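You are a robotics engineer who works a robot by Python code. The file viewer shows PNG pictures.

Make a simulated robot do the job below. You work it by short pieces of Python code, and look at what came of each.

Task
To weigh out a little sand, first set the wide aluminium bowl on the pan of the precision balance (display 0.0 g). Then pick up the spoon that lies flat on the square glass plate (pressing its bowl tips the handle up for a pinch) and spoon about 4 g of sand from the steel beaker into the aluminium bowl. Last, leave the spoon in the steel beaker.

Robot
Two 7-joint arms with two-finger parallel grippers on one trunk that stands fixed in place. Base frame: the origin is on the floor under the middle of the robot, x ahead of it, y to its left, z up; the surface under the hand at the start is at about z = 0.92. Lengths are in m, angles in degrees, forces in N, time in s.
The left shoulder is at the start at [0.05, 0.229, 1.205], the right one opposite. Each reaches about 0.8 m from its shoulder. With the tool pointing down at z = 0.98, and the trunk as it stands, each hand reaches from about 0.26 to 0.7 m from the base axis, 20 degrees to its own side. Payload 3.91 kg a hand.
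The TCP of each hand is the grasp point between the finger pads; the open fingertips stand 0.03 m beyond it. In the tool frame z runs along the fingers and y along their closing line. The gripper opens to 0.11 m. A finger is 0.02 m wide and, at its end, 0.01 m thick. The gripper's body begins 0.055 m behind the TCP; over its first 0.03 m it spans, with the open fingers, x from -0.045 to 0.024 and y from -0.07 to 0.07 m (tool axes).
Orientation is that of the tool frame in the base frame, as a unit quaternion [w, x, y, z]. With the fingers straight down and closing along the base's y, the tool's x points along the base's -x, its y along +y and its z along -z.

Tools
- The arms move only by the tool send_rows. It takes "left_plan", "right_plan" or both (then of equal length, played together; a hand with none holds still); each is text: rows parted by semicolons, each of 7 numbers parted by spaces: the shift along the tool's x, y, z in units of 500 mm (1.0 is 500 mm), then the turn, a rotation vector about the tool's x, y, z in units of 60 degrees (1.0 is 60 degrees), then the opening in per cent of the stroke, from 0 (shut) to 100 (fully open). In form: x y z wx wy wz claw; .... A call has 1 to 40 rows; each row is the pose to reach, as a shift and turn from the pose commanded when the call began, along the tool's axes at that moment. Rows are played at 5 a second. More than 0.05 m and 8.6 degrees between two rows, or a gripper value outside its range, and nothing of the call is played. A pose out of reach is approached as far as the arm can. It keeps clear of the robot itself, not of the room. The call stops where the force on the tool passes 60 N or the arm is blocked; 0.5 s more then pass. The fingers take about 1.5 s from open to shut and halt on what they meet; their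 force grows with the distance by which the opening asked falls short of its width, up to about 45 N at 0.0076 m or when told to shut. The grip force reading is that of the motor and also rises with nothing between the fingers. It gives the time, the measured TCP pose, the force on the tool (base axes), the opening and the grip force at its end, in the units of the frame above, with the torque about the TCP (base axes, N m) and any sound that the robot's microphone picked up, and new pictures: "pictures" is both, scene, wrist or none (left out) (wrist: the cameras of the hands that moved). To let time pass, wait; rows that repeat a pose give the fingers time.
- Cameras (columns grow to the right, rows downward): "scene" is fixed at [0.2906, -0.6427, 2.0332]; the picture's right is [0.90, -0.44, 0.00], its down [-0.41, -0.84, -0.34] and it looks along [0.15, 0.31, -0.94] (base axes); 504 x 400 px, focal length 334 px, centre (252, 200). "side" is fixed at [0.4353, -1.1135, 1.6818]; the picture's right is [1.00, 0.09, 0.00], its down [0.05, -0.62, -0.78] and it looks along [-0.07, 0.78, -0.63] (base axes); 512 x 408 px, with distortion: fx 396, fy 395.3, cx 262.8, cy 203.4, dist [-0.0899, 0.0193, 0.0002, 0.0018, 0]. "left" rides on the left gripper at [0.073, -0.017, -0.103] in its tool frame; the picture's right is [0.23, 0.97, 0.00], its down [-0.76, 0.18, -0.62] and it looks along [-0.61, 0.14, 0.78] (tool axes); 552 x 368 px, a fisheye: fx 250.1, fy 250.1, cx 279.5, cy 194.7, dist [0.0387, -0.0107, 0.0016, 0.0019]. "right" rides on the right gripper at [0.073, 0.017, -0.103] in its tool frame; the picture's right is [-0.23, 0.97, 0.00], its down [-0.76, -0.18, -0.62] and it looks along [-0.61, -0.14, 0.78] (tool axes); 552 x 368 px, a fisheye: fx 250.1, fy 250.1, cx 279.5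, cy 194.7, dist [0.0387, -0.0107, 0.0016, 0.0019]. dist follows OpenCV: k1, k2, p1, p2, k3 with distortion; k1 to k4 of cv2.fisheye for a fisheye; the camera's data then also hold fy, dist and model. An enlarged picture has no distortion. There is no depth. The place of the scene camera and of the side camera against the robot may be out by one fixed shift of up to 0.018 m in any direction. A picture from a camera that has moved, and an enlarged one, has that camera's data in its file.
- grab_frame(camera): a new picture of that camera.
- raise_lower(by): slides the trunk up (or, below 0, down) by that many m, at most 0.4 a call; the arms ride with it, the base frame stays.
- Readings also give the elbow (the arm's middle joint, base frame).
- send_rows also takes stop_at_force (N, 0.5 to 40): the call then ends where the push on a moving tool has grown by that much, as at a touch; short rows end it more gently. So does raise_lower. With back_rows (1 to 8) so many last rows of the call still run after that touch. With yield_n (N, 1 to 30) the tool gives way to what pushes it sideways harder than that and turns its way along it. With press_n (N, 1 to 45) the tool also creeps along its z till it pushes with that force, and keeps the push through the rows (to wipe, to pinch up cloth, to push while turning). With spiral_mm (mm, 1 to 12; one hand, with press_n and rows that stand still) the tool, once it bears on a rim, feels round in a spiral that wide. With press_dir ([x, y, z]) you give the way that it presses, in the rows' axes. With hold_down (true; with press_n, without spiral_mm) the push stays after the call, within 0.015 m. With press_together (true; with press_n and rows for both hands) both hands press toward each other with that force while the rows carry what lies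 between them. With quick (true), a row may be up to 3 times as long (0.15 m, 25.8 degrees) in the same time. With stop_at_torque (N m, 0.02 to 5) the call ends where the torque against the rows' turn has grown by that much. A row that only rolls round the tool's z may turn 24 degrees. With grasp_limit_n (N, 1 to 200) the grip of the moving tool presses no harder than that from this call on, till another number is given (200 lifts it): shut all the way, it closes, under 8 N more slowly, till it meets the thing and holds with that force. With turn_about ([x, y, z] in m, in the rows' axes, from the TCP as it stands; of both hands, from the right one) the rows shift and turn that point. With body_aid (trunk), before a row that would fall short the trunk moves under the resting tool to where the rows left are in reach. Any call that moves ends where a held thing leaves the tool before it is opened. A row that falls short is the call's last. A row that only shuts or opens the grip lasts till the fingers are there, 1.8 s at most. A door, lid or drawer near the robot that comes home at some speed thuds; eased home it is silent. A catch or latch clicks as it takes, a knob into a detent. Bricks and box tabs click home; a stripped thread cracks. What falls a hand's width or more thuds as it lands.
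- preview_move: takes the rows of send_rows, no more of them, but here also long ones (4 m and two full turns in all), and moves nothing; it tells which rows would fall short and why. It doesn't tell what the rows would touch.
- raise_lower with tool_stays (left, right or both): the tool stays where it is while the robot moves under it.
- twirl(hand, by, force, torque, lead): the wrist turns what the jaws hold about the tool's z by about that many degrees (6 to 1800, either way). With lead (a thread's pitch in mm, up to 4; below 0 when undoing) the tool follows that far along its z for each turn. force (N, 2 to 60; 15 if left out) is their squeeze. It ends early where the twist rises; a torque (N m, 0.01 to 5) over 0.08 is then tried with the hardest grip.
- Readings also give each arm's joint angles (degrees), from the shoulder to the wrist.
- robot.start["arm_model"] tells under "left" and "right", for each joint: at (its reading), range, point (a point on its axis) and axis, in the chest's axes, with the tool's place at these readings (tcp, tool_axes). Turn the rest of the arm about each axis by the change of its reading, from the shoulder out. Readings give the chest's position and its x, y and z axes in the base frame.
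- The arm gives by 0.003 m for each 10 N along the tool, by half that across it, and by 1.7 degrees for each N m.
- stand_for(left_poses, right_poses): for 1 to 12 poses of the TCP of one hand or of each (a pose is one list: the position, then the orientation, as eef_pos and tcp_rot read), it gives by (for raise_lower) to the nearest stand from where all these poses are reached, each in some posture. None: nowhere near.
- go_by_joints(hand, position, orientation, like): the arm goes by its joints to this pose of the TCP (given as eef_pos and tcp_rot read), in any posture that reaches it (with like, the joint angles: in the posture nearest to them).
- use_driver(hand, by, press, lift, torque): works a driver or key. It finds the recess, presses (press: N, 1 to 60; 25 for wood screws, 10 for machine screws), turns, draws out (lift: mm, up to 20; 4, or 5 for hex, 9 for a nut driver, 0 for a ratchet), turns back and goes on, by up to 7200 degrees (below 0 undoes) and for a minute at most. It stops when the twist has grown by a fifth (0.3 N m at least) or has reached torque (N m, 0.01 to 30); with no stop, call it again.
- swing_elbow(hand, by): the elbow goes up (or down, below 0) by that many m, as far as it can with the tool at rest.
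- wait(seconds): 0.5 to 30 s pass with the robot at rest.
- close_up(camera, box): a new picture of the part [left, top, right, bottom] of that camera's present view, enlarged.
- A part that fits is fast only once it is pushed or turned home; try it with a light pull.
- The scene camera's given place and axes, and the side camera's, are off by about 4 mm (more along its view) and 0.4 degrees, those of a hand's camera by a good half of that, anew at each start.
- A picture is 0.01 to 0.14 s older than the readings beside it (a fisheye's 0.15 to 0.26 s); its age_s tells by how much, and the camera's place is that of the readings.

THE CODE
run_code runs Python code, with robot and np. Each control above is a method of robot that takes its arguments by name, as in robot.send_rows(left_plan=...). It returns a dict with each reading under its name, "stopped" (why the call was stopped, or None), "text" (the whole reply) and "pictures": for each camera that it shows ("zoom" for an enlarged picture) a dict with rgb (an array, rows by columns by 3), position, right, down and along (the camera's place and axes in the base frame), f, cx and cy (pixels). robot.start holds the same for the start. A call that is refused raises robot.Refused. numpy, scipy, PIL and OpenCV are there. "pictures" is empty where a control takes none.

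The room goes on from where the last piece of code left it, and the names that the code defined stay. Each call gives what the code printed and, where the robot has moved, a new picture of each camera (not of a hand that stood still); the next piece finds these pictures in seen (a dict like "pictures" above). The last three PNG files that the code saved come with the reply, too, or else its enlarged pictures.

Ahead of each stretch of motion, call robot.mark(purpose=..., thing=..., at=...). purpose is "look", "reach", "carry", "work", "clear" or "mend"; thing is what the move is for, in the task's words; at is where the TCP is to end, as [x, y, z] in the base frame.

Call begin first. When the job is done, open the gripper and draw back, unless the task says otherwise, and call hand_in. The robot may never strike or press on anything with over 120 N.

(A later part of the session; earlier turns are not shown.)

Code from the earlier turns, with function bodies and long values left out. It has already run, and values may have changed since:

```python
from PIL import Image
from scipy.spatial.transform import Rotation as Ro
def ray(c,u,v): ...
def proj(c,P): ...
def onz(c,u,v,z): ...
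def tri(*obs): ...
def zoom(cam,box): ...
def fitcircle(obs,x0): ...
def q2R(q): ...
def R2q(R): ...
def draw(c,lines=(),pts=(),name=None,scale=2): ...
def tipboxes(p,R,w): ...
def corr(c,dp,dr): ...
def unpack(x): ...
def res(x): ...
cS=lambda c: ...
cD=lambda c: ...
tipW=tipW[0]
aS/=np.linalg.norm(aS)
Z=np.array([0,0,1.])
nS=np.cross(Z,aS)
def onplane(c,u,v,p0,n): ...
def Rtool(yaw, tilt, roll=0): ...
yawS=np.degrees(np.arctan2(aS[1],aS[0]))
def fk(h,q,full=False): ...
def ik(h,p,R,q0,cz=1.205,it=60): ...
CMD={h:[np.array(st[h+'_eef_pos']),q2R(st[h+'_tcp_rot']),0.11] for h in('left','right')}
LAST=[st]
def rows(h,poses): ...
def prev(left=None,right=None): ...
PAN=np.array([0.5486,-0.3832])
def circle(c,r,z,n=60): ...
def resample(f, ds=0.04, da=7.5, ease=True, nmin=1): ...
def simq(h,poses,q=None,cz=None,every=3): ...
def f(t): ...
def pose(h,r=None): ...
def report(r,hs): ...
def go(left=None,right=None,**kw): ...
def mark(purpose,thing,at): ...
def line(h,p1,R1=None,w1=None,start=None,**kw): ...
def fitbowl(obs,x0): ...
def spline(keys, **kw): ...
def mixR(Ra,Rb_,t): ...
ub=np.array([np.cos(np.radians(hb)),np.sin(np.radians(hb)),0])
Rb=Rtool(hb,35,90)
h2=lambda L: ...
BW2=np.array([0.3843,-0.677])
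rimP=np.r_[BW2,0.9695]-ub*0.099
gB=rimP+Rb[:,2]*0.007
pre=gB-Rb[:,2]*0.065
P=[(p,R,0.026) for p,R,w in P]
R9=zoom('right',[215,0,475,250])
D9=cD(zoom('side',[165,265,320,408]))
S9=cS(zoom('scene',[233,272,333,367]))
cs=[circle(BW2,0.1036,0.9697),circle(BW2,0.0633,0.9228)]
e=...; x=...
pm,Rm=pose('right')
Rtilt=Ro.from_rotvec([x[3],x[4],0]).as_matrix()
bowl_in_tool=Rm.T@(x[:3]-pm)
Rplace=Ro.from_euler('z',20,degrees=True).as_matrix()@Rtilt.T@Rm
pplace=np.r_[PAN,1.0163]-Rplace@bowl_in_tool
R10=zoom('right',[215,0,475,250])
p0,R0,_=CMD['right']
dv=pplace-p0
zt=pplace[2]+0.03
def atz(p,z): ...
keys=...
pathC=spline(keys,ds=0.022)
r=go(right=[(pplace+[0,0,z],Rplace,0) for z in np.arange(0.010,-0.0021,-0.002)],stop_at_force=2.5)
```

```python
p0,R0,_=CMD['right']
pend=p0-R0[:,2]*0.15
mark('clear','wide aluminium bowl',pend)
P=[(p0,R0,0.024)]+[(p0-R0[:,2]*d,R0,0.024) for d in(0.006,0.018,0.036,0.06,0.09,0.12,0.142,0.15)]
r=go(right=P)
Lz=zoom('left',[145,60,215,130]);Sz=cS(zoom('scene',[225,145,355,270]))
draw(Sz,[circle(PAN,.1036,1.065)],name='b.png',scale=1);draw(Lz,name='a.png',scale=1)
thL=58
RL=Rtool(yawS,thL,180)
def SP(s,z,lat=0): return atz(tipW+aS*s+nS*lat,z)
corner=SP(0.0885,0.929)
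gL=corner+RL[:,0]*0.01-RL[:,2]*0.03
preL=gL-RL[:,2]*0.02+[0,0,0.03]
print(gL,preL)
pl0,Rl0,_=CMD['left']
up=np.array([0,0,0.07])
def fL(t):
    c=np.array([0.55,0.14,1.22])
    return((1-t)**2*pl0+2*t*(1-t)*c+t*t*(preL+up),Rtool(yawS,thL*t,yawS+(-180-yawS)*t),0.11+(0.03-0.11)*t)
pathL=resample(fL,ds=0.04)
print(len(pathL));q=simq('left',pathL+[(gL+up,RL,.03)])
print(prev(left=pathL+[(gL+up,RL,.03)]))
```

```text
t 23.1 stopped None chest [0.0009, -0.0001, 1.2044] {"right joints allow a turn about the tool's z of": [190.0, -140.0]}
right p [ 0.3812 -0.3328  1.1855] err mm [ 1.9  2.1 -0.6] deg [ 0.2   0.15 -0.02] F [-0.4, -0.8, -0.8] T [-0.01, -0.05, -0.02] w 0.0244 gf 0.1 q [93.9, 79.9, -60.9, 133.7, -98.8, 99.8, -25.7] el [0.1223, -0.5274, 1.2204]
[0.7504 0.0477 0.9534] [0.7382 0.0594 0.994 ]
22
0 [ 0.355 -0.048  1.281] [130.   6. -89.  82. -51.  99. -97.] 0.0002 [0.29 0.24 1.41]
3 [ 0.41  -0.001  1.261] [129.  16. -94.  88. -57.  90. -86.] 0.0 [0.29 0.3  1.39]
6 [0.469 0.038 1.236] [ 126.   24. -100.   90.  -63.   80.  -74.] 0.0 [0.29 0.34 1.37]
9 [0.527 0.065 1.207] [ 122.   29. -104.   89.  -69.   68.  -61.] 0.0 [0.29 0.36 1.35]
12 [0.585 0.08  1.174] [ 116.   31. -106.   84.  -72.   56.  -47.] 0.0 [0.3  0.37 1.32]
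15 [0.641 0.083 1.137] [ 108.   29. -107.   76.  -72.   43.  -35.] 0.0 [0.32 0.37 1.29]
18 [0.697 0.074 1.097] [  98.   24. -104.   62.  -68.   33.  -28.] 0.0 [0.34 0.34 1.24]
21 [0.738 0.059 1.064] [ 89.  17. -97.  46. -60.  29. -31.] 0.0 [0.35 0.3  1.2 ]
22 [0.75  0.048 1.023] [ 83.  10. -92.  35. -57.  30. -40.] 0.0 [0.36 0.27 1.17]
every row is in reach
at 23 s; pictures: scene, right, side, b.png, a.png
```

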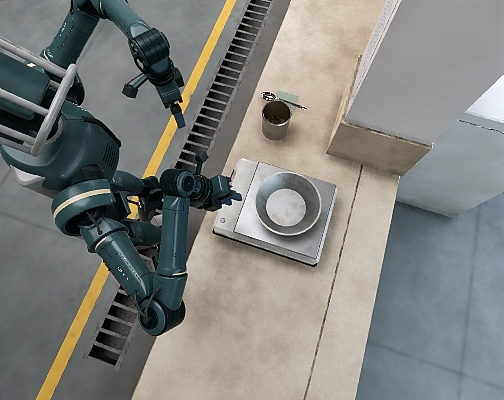

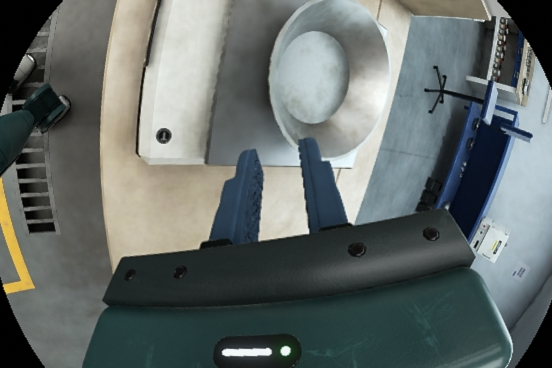

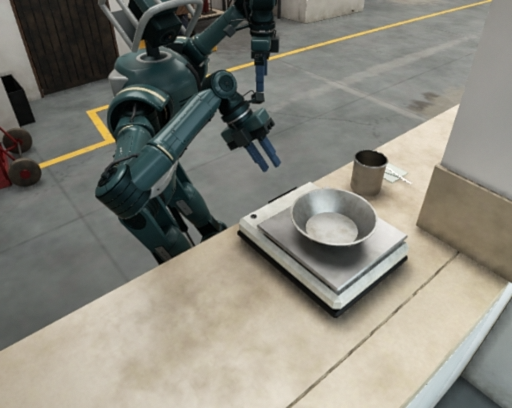

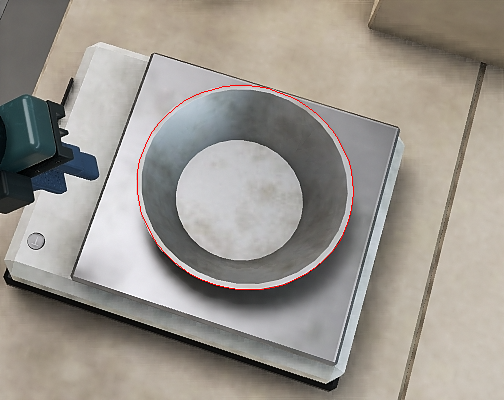

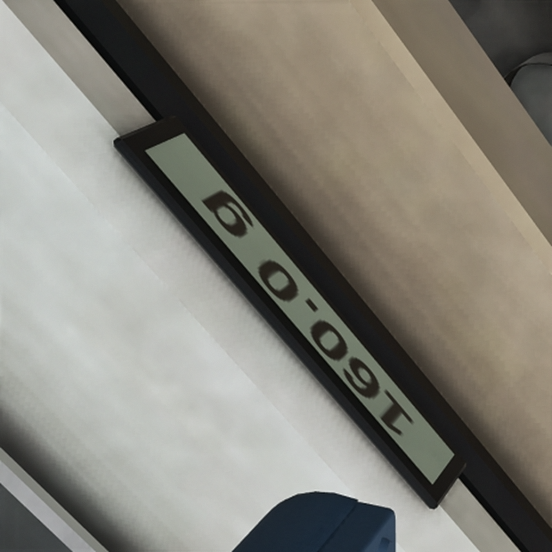

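```python
mark('reach','spoon',gL)
r=go(left=pathL)
def trunk(by,**kw):
    z0={h:pose(h)[0][2] for h in CMD}
    r=robot.raise_lower(by=by,**kw);LAST[0]=r
    for h in CMD:
        if kw.get('tool_stays') not in(h,'both'): CMD[h][0]=CMD[h][0]+[0,0,by]
    report(r,CMD);return r
r=trunk(-0.07)
La=zoom('left',[205,70,355,250]);Sa=cS(zoom('scene',[245,65,325,130]));Da=cD(zoom('side',[350,120,430,195]))
profS=[(0,.938),(.062,.9398),(.070,.9411),(.081,.9399),(.0985,.9367),(.1207,.932),(.1446,.9272),(.165,.925),(.18,.925),(.189,.9263)]
axis=[SP(s,z) for s,z in profS]
pm,Rm=pose('left');tb=tipboxes(pm,Rm,r['left_width'])
draw(La,[axis]+tipboxes(gL,RL,.03)+tb,axis,name='a.png');draw(Sa,[axis]+tb,name='b.png');draw(Da,[axis]+tb,name='c.png')
```

```text
t 28.2 stopped None chest [0.0009, -0.0001, 1.2044] {"left joints allow a turn about the tool's z of": [140.0, -240.0]}
left p [0.7396 0.0603 1.0639] err mm [ 1.4  0.9 -0.1] deg [-0.04  0.13  0.18] F [-0.2, -0.3, -0.2] T [-0.01, -0.01, 0.0] w 0.0289 gf 0.1 q [88.1, 16.9, -95.4, 46.3, -61.9, 29.7, -29.9] el [0.3507, 0.3018, 1.1954]
t 29.7 stopped None chest [0.0011, 0.0004, 1.1348] {}
left p [0.7397 0.0593 0.996 ] err mm [ 1.5 -0.1  2. ] deg [-0.13  0.06  0.3 ] F [0.4, 0.2, 1.2] T [0.0, 0.05, 0.0] w 0.0289 gf 0.3 q [88.6, 16.9, -96.2, 46.3, -60.9, 29.4, -30.2] el [0.3527, 0.302, 1.1241]
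right p [ 0.3816 -0.3334  1.1171] err mm [2.3 1.5 1. ] deg [ 0.13  0.24 -0.05] F [-0.1, 0.2, -0.3] T [0.03, 0.05, 0.0] w 0.0244 gf 0.0 q [94.5, 79.9, -61.4, 133.6, -98.7, 99.8, -25.7] el [0.1231, -0.5309, 1.15]
at 30 s; pictures: scene, right, left, side, a.png, b.png, c.png
```

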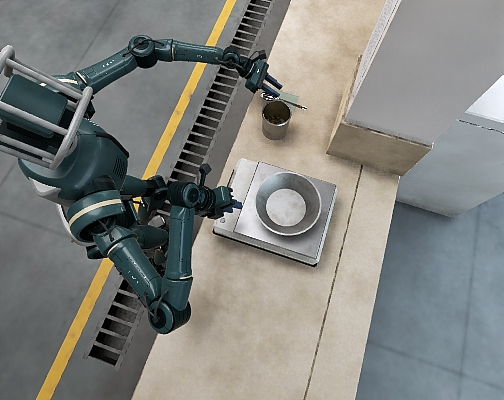

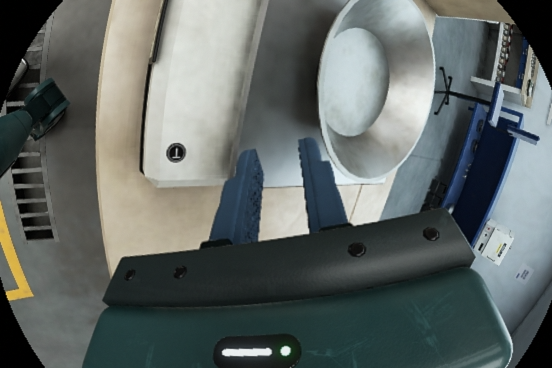

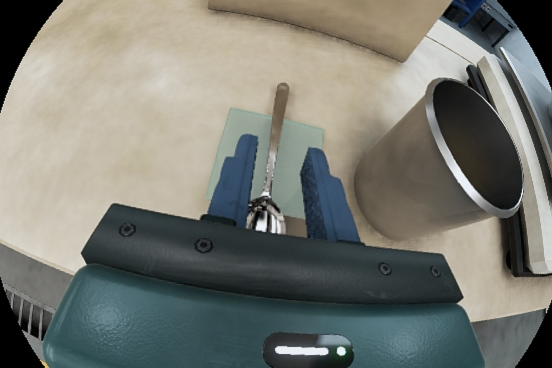

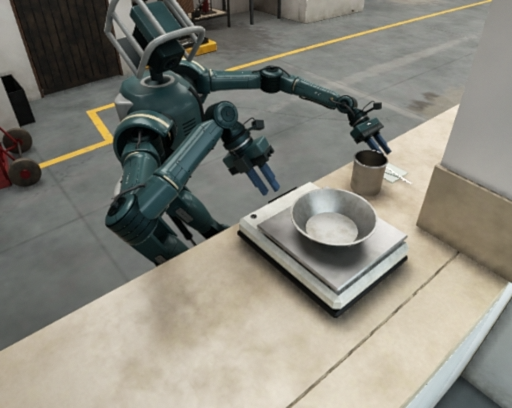

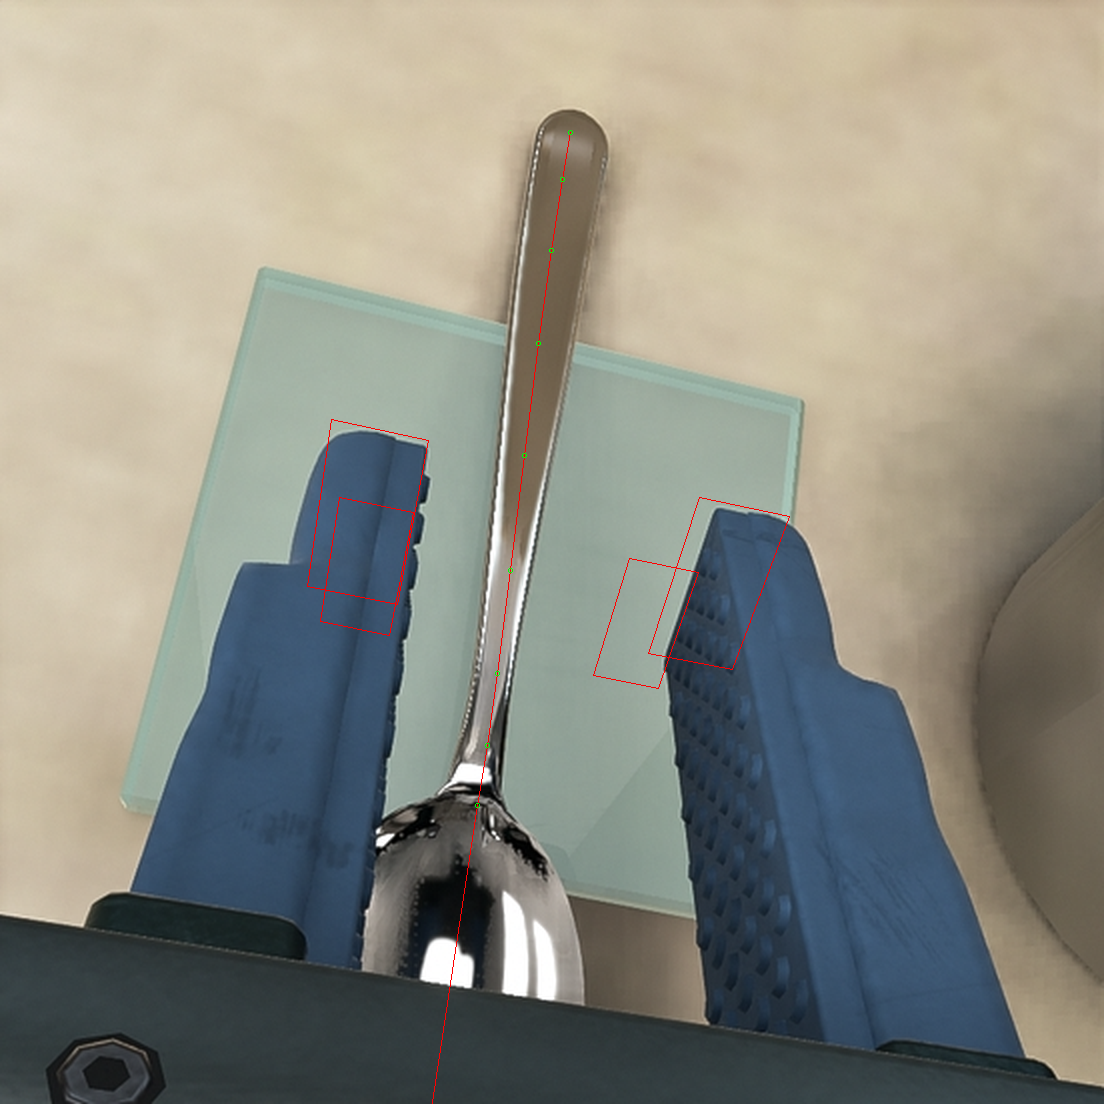

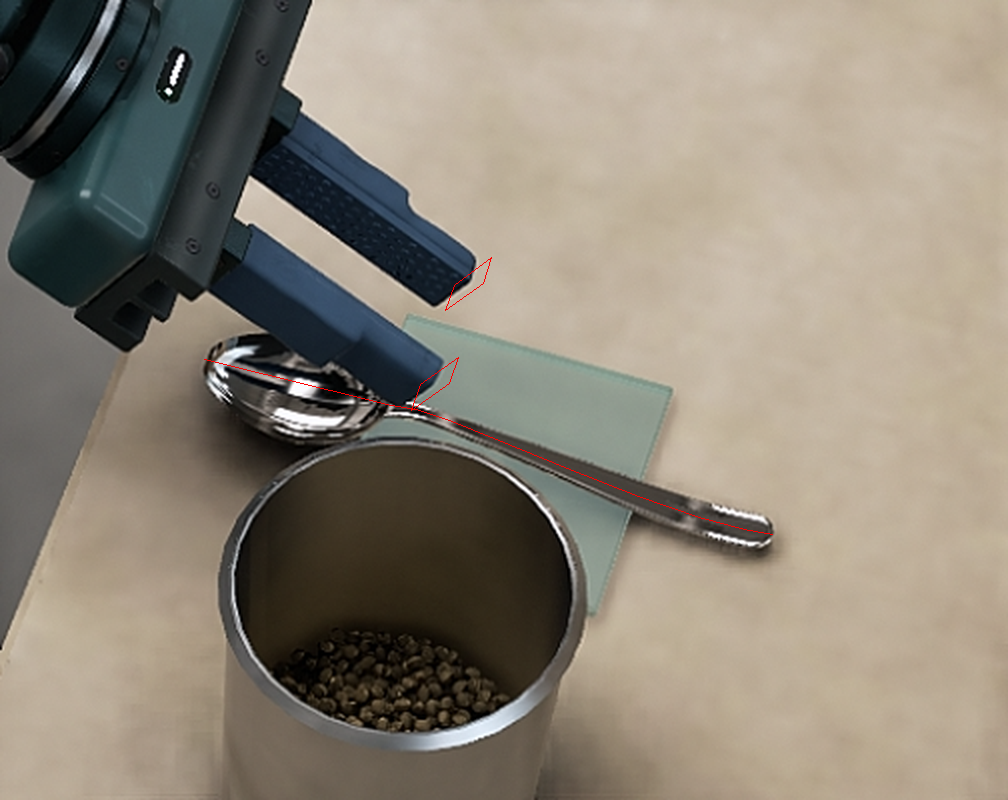

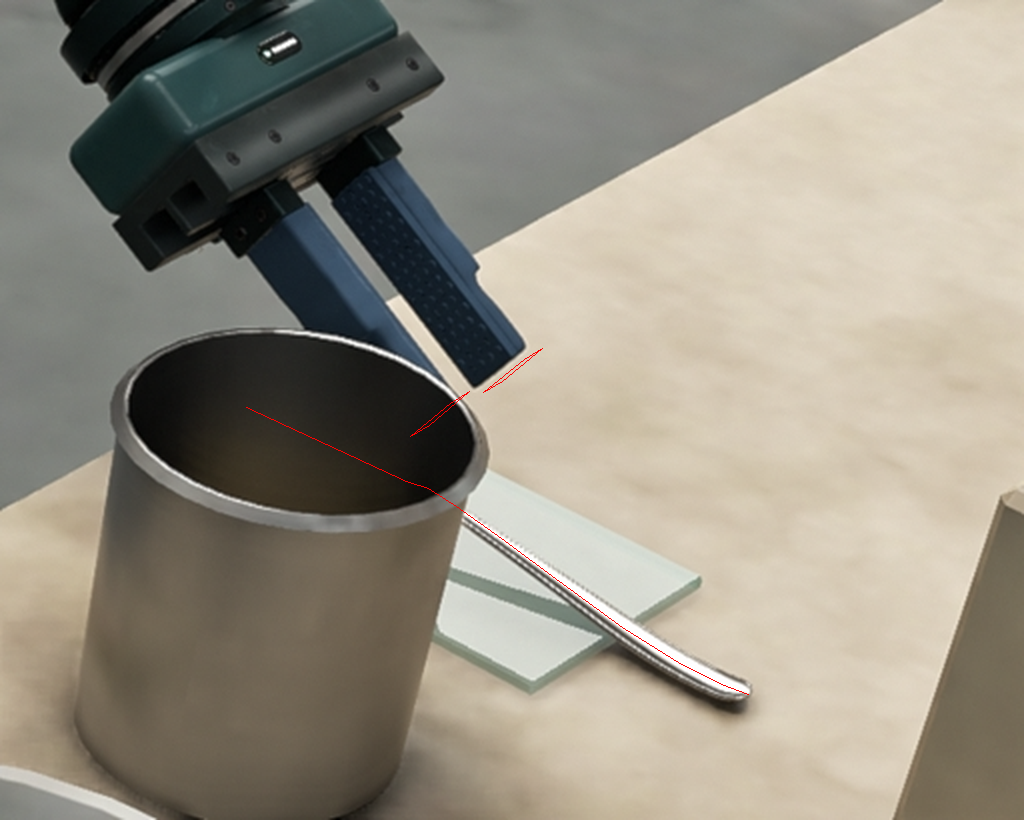

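```python
gL2=gL+aS*0.003+np.array([0,0,0.0003])
P=line('left',gL2,RL,0.022,ds=0.012)
print(prev(left=P))
mark('reach','spoon',gL2)
r=go(left=P+[(gL2,RL,0.0)]*2)
La=zoom('left',[205,40,355,250]);Sa=cS(zoom('scene',[245,65,325,130]));Da=cD(zoom('side',[350,120,430,195]))
axis2=[p+aS*0.002 for p in axis]
draw(La,[axis2],axis2,name='a.png');draw(Sa,[axis],name='b.png');draw(Da,[axis],name='c.png')
```

```text
every row is in reach
t 32.0 stopped None chest [0.0006, -0.0005, 1.1326] {'left_mean force': [0.01, -0.35, 0.15], 'right_mean force': [0.12, -0.04, 0.11], "left joints allow a turn about the tool's z of": [130.0, -240.0]}
left p [0.7525 0.0456 0.9548] err mm [-0.1  0.   1.1] deg [-0.11  0.22  0.17] F [0.1, -1.0, -0.2] T [0.01, -0.03, 0.04] w 0.0053 gf 44.5 q [82.9, 9.3, -91.3, 32.9, -57.6, 31.1, -40.9] el [0.3565, 0.2593, 1.0913]
at 32 s; pictures: scene, left, side, a.png, b.png, c.png
```

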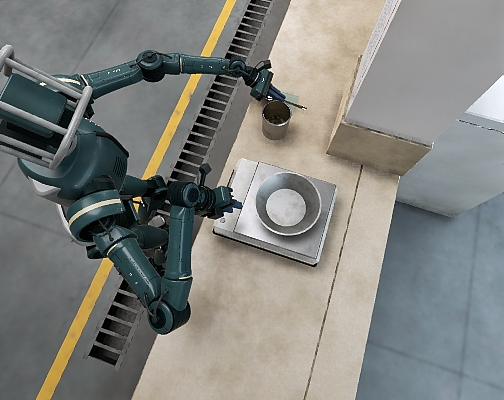

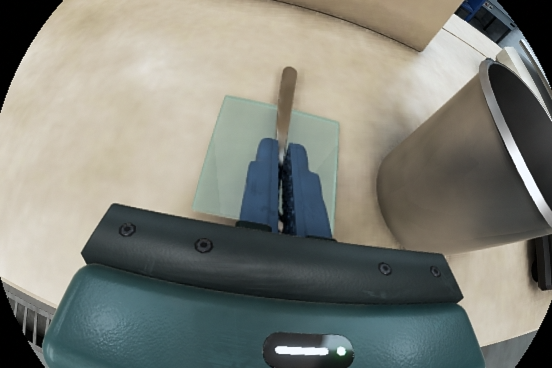

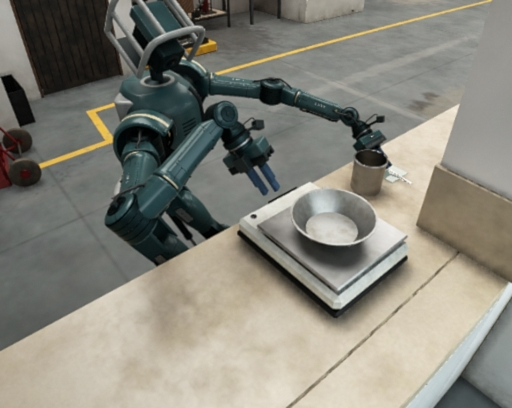

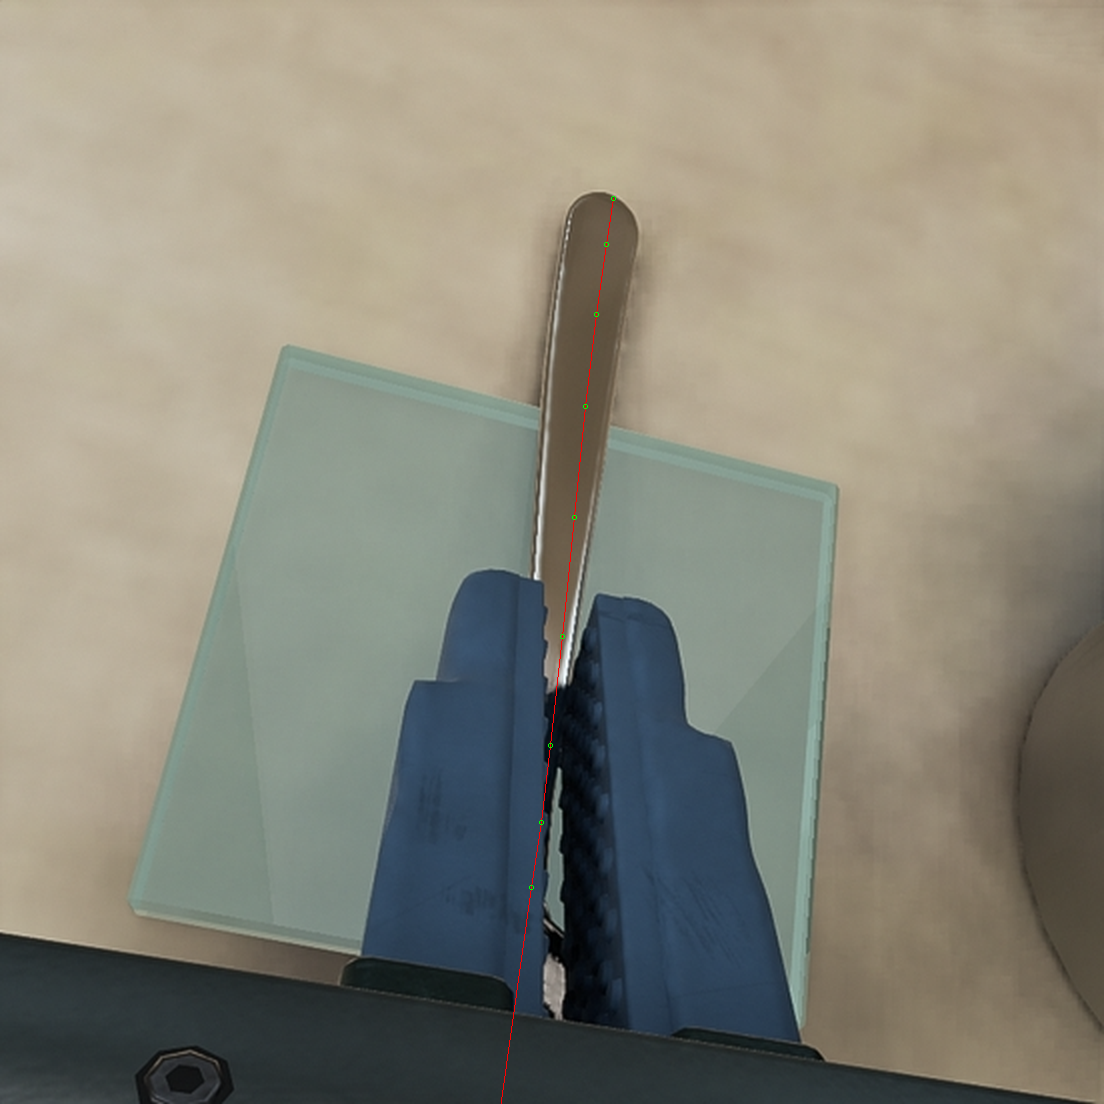

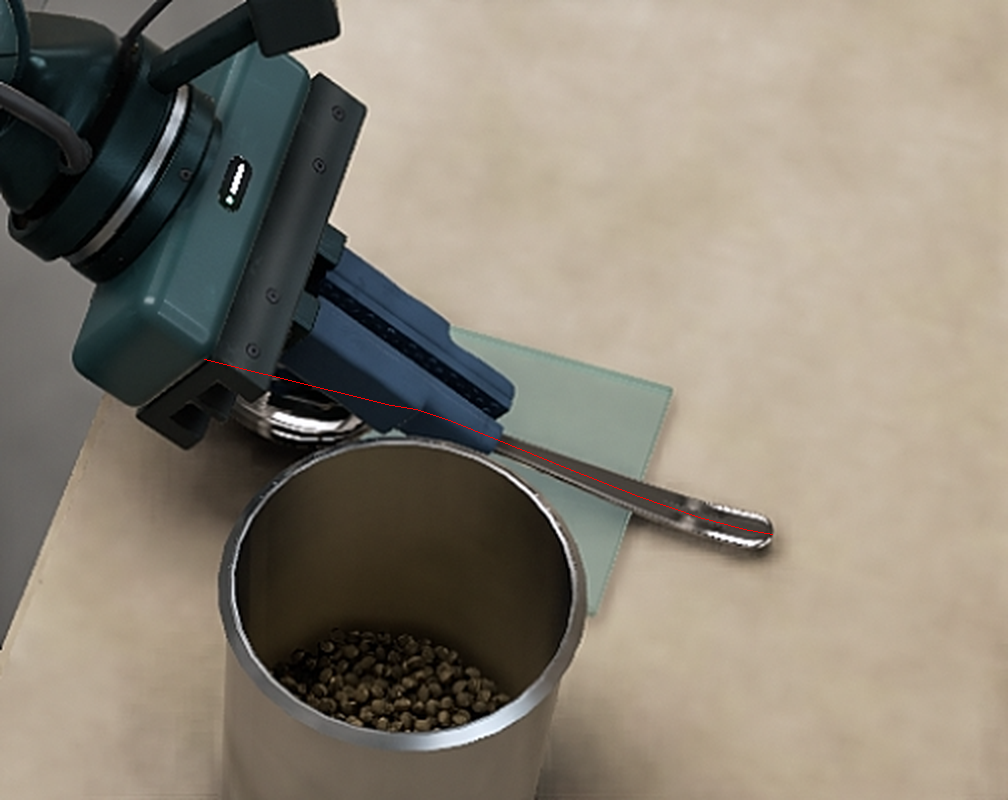

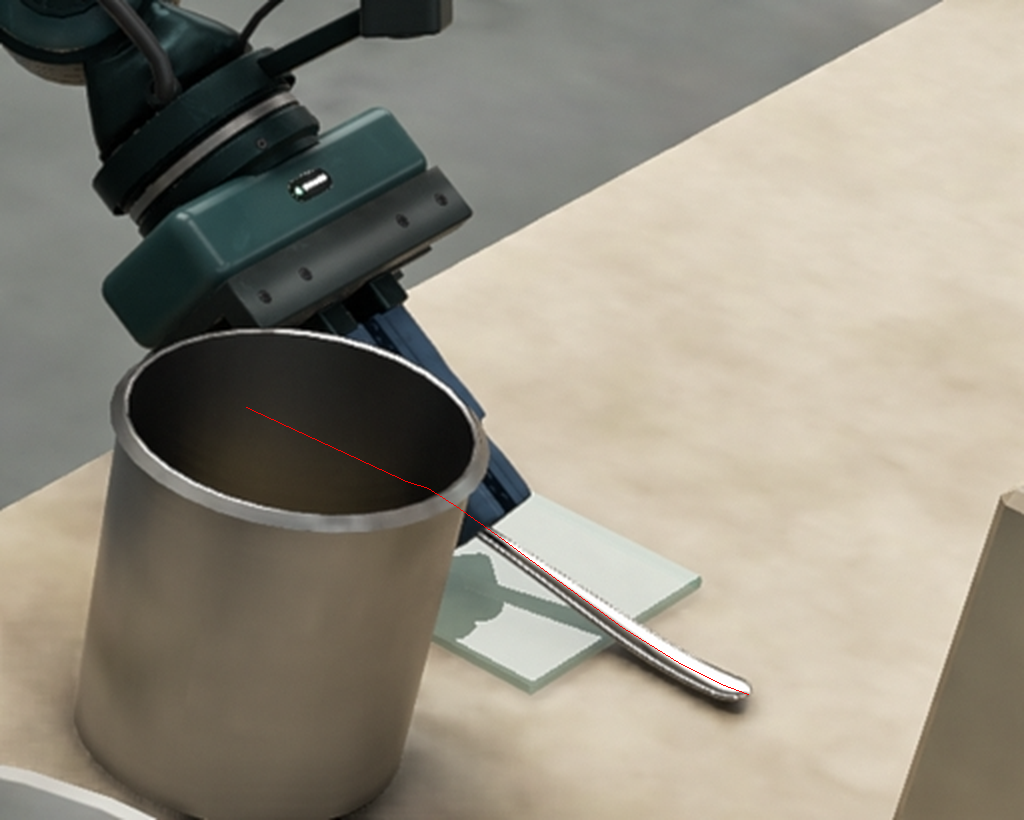

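```python
pm,Rm=pose('left')
Rs=np.stack([aS,nS,Z],1);ps=SP(0.002,0.938,0.001)
spL=(Rm.T@(ps-pm),Rm.T@Rs)     # spoon frame in the left tool
profL=np.array([[s,0,z-0.938] for s,z in profS])
RLh=Rtool(-102,78,180);pLh=np.array([0.475,0.075,1.135])
mark('carry','spoon',pLh)
r=trunk(0.09)
Lb=zoom('left',[205,40,355,250]);Image.fromarray(np.hstack([La['rgb'],Lb['rgb']])).save('a.png')
def spoonW(p,R,sp): return p+R@sp[0],R@sp[1]
psh,Rsh=spoonW(pLh,RLh,spL)
# right tool in the spoon frame: z toward the spoon's bowl, y = spoon's up
def rightgrasp(psh,Rsh,s=0.178,h=-0.0143,pitch=2.0):
    a=np.radians(pitch);z=np.array([-np.cos(a),0,np.sin(a)]);y=np.array([np.sin(a),0,np.cos(a)]);x=np.cross(y,z)
    return psh+Rsh@np.array([s,0,h]),Rsh@np.stack([x,y,z],1)
pRh,RRh=rightgrasp(psh,Rsh);preR=pRh-RRh[:,2]*0.06
print(pRh,RRh)
pl0,Rl0,_=CMD['left'];pr0,Rr0,_=CMD['right']
def fL(t):
    c=np.array([0.62,0.12,1.15]);return((1-t)**2*pl0+2*t*(1-t)*c+t*t*pLh,mixR(Rl0,RLh,t),0.0)
def fR(t):
    c=np.array([0.47,-0.27,1.21]);return((1-t)**2*pr0+2*t*(1-t)*c+t*t*preR,mixR(Rr0,RRh,t),0.024)
def easet(n):
    v=np.ones(n);v[[0,-1]]=0.35;v[[1,-2]]=0.75;return np.cumsum(v)/v.sum()
TT=easet(15);PL=[fL(t) for t in TT];PR=[fR(t) for t in TT]
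simq('left',PL);qh=simq('right',PR+[(pRh,RRh,0.024)])
print(prev(left=PL+[PL[-1]],right=PR+[(pRh,RRh,0.024)]))
for p,R,w in PL[:8]:
    a,b=spoonW(p,R,spL);print(a+b@profL[-1])
```

```text
t 33.7 stopped None chest [0.0008, 0.002, 1.224] {}
left p [0.7521 0.0463 1.0428] err mm [-0.5  0.7 -0.9] deg [-0.07  0.21  0.31] F [0.1, 0.6, 0.1] T [-0.01, 0.0, 0.01] w 0.0053 gf 44.8 q [82.6, 9.4, -91.5, 33.1, -57.3, 30.7, -41.1] el [0.3549, 0.2593, 1.1819]
right p [ 0.3827 -0.334   1.2032] err mm [ 3.4  0.9 -2.9] deg [ 0.27  0.48 -0.1 ] F [0.9, -1.4, -0.1] T [0.04, 0.02, 0.03] w 0.0244 gf 0.1 q [95.0, 80.1, -62.4, 133.8, -98.8, 99.4, -25.6] el [0.1206, -0.5299, 1.2408]
[ 0.4524 -0.0355  1.1431] [[-0.9778  0.0605  0.2004]
 [ 0.2093  0.3045  0.9292]
 [-0.0048  0.9506 -0.3104]]
0 [0.746 0.049 1.049] [ 83.  12. -91.  38. -57.  31. -41.] 0.0 [0.35 0.28 1.19]
3 [0.69  0.074 1.087] [ 82.  27. -85.  58. -53.  37. -49.] 0.0 [0.33 0.35 1.19]
6 [0.627 0.089 1.116] [ 79.  36. -77.  69. -46.  47. -59.] 0.0 [0.31 0.4  1.18]
9 [0.564 0.091 1.133] [ 75.  42. -72.  78. -39.  56. -68.] 0.0 [0.29 0.42 1.17]
12 [0.499 0.082 1.137] [ 71.  44. -68.  85. -33.  63. -75.] 0.0 [0.27 0.43 1.15]
14 [0.475 0.075 1.135] [ 69.  44. -68.  88. -32.  65. -77.] 0.0001 [0.27 0.43 1.15]
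0 [ 0.384 -0.331  1.206] [ 95.  81. -62. 134. -99.  97. -28.] 0.0 [ 0.11 -0.53  1.24]
3 [ 0.415 -0.298  1.205] [ 91.  84. -63. 132. -97.  76. -44.] 0.0 [ 0.1  -0.53  1.23]
6 [ 0.437 -0.251  1.199] [ 86.  83. -65. 129. -90.  55. -64.] 0.0 [ 0.11 -0.53  1.23]
9 [ 0.447 -0.191  1.187] [ 80.  78. -67. 125. -77.  40. -91.] 0.0 [ 0.13 -0.53  1.22]
12 [ 0.444 -0.12   1.169] [  71.   67.  -66.  119.  -60.   36. -123.] 0.0 [ 0.19 -0.51  1.19]
15 [ 0.452 -0.036  1.143] [  71.   51.  -71.  114.  -66.   32. -126.] 0.0001 [ 0.25 -0.46  1.16]
every row is in reach
[ 0.8303 -0.0355  1.0219]
[ 0.8103 -0.033   1.0355]
[ 0.7831 -0.0304  1.0525]
[ 0.7552 -0.0285  1.0681]
[ 0.7268 -0.0273  1.0825]
[ 0.6978 -0.0267  1.0955]
[ 0.6683 -0.0269  1.1072]
[ 0.6384 -0.0276  1.1175]
at 34 s; pictures: scene, right, left, side, a.png
```

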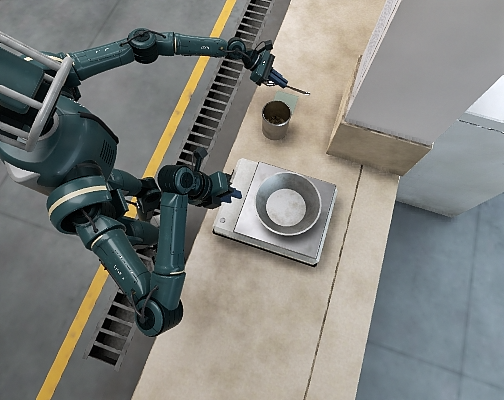

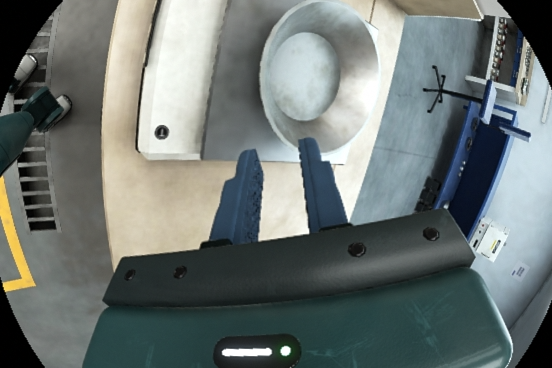

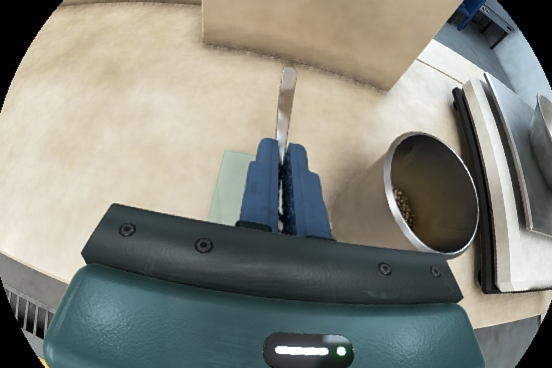

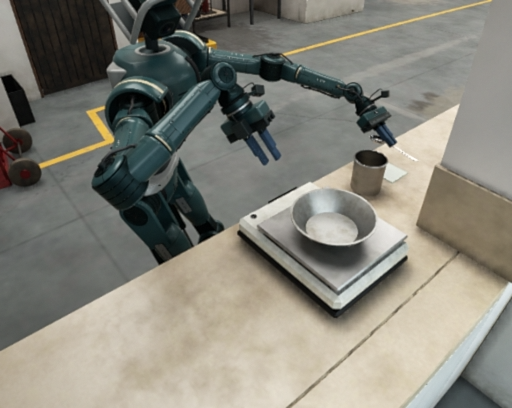

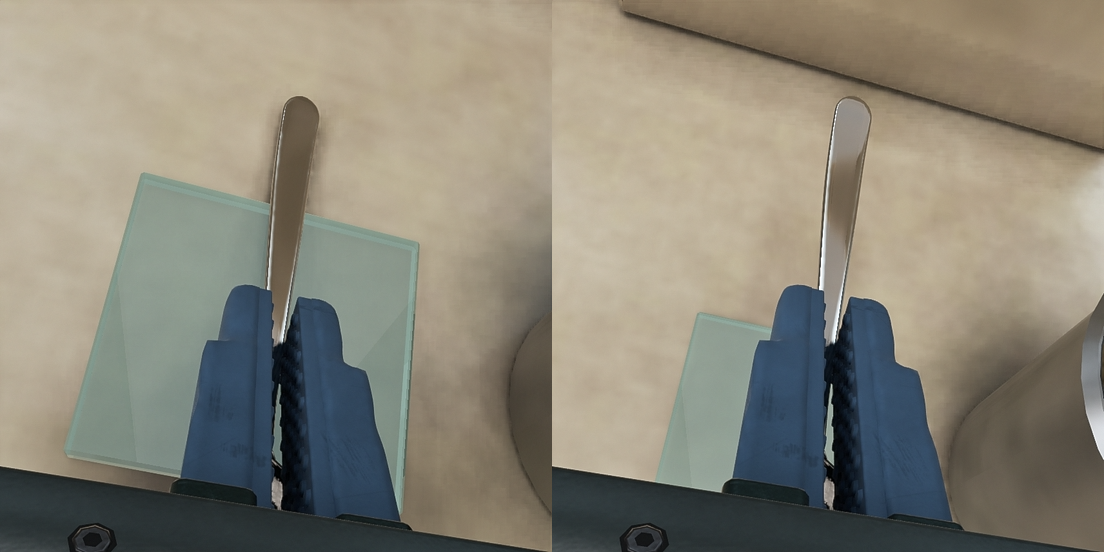

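```python
mark('carry','spoon',pLh)
r=go(left=PL+[PL[-1]],right=PR+[PR[-1]])
pm,Rm=pose('left');psh,Rsh=spoonW(pm,Rm,spL);axis=[psh+Rsh@p for p in profL]
prm,Rrm=pose('right');tb=tipboxes(prm,Rrm,r['right_width'])+tipboxes(pm,Rm,r['left_width'])
def zoomat(cam,P,half):
    c=robot.grab_frame(camera=cam)['pictures'][cam]
    u,v=proj(c,P)[0];H,W=c['rgb'].shape[:2]
    hv=half*(0.8 if cam in('scene','side') else 1)
    z=zoom(cam,[max(0,int(u-half)),max(0,int(v-hv)),min(W,int(u+half)),min(H,int(v+hv))])
    return cS(z) if cam=='scene' else cD(z) if cam=='side' else z
Rh=zoomat('right',axis[5],110);Lh=zoomat('left',axis[-1],90);Sh=zoomat('scene',axis[6],50)
draw(Rh,[axis]+tb,axis,name='a.png');draw(Lh,[axis]+tb,axis,name='b.png');draw(Sh,[axis]+tb,name='c.png')
```

```text
t 37.1 stopped None chest [-0.0005, -0.0005, 1.2248] {"left joints allow a turn about the tool's z of": [110.0, -290.0], "right joints allow a turn about the tool's z of": [360.0, -40.0]}
left p [0.475  0.0756 1.1358] err mm [0.  0.6 0.8] deg [ 0.11 -0.13 -0.02] F [-0.3, 0.0, 0.3] T [-0.01, 0.03, -0.02] w 0.0053 gf 44.8 q [68.9, 44.6, -67.9, 87.9, -31.8, 64.7, -77.1] el [0.2726, 0.4315, 1.1497]
right p [ 0.443  -0.0902  1.1628] err mm [2.6 1.1 1. ] deg [ 0.06  0.21 -0.16] F [0.6, 0.1, 0.5] T [-0.01, -0.01, -0.03] w 0.0244 gf 0.1 q [67.4, 60.3, -63.7, 116.3, -56.1, 37.8, -132.6] el [0.2094, -0.489, 1.1704]
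at 37 s; pictures: scene, right, left, side, a.png, b.png, c.png
```

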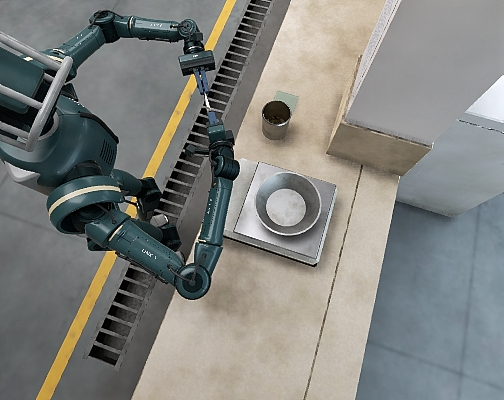

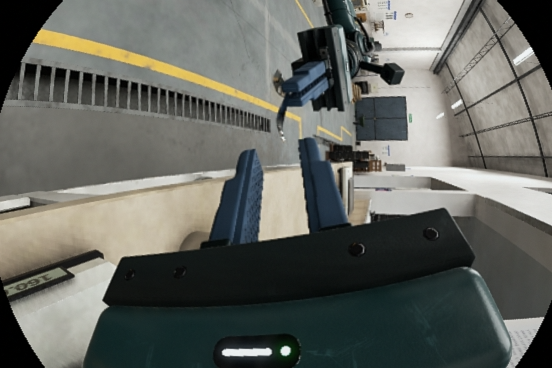

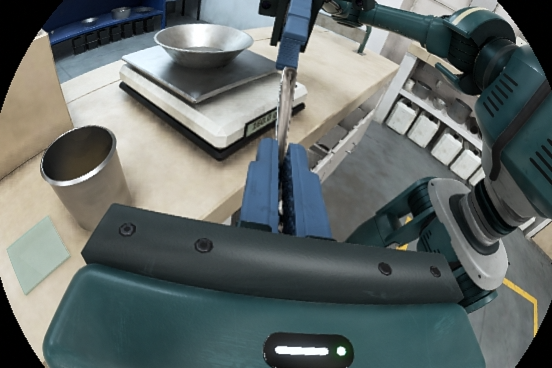

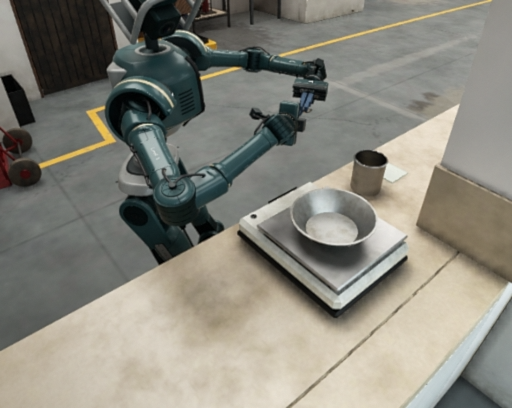

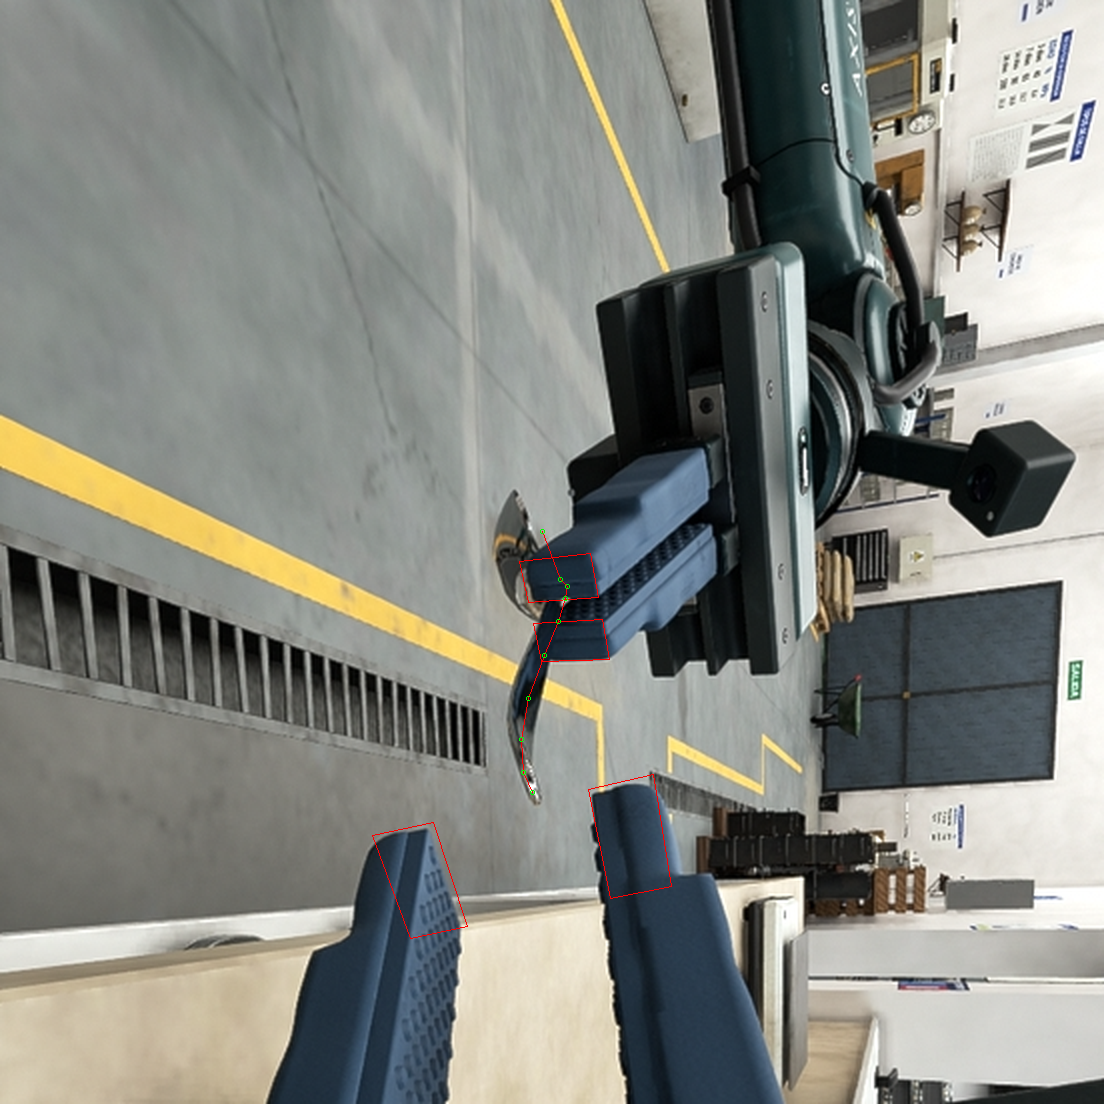

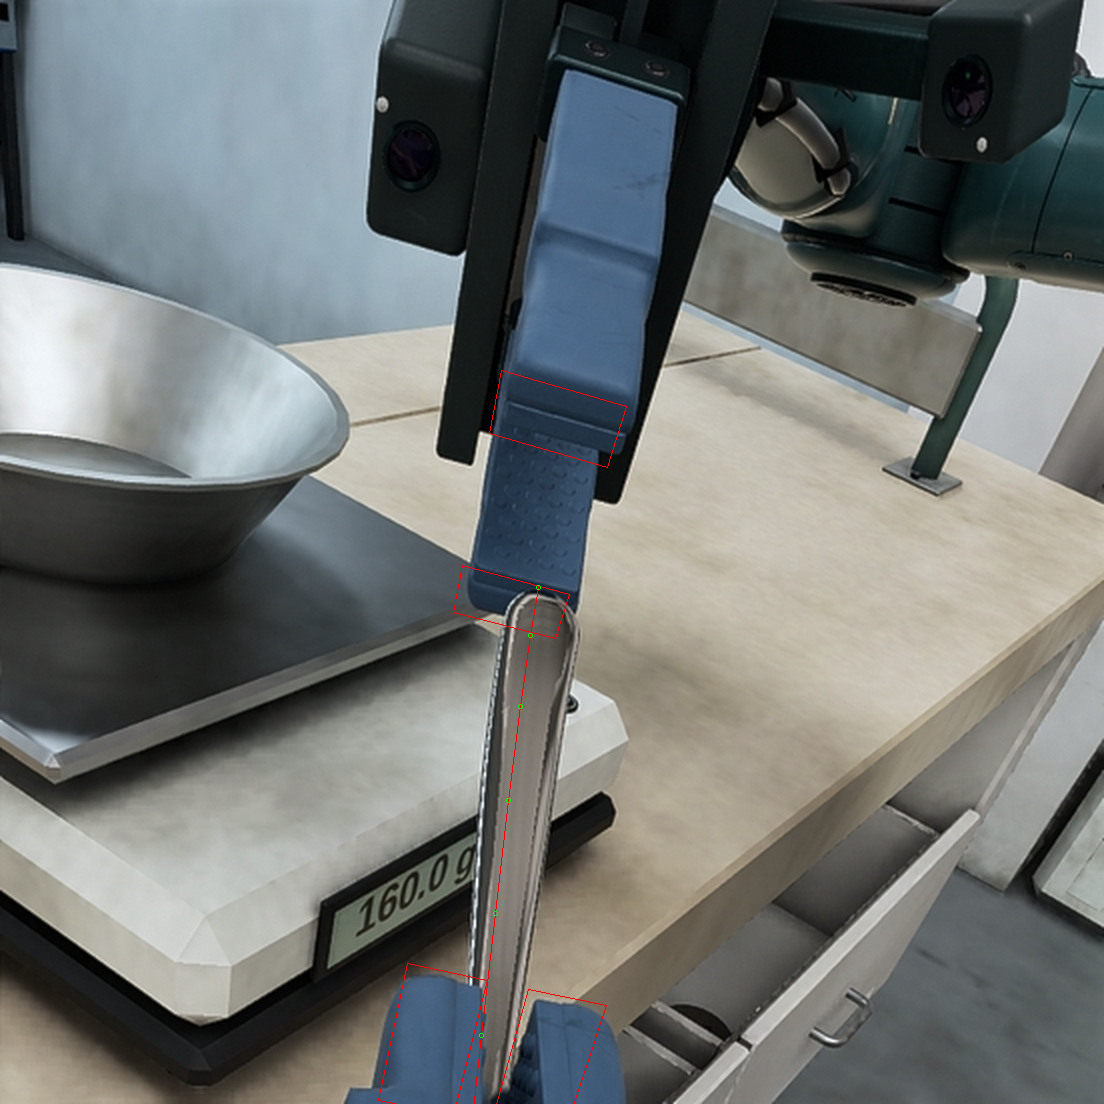

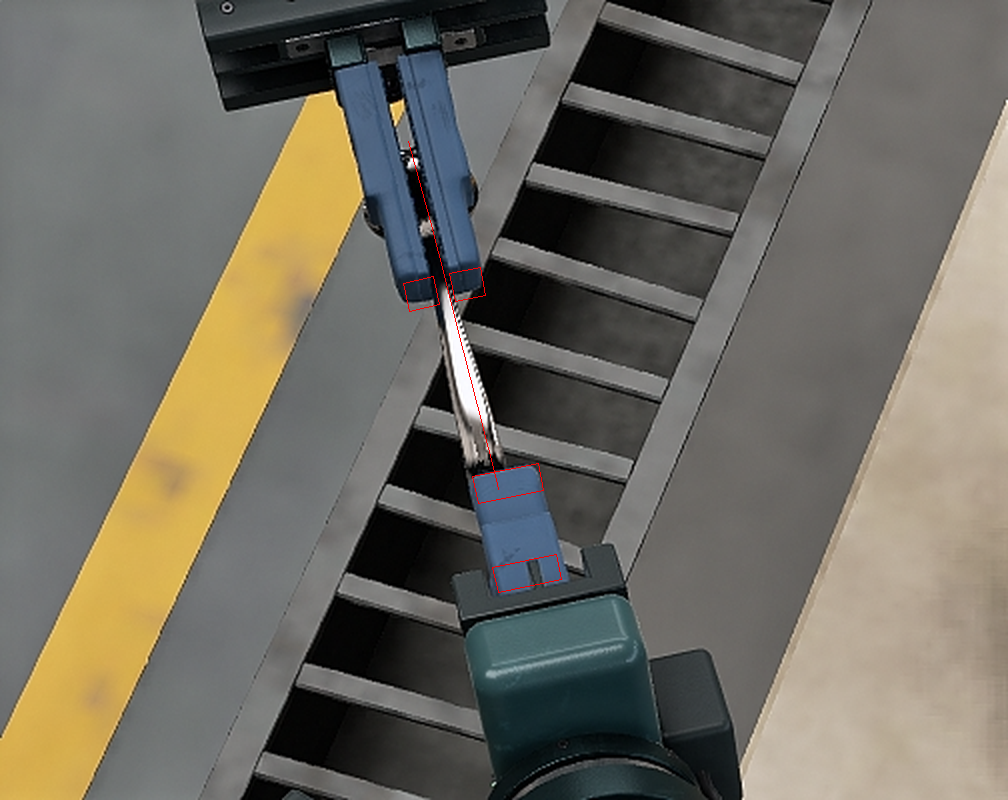

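```python
pRh,RRh=rightgrasp(psh,Rsh,s=0.179,h=-0.0135,pitch=1.0)
err=prm-CMD['right'][0]
pT=pRh+RRh[:,0]*0.001-err
mark('reach','spoon',pT)
P=line('right',pT,RRh,0.024,ds=0.016)
r=go(right=P+[(pT,RRh,0.0)]*2)
print(r['left_force'],r['left_ft_torque'],r['left_width'])
Rh=zoomat('right',axis[5],70);Lh=zoomat('left',axis[-2],80)
draw(Rh,[axis],axis,name='a.png');draw(Lh,[axis],axis,name='b.png')
```

```text
t 39.6 stopped None chest [-0.0005, -0.0005, 1.2248] {'left_mean force': [0.19, -0.03, -2.2], 'right_mean force': [0.36, 0.71, 1.41], "right joints allow a turn about the tool's z of": [360.0, -50.0]}
right p [ 0.451  -0.0354  1.1438] err mm [2.4 1.  0.1] deg [ 0.5   0.02 -0.11] F [0.1, -0.2, 1.5] T [0.11, -0.04, 0.0] w 0.003 gf 45.6 q [70.1, 51.2, -69.9, 114.4, -67.4, 32.4, -123.9] el [0.2486, -0.4568, 1.1586]
[-0.3, -0.9, -2.1] [0.04, 0.04, 0.0] 0.0053
at 40 s; pictures: scene, right, side, a.png, b.png
```

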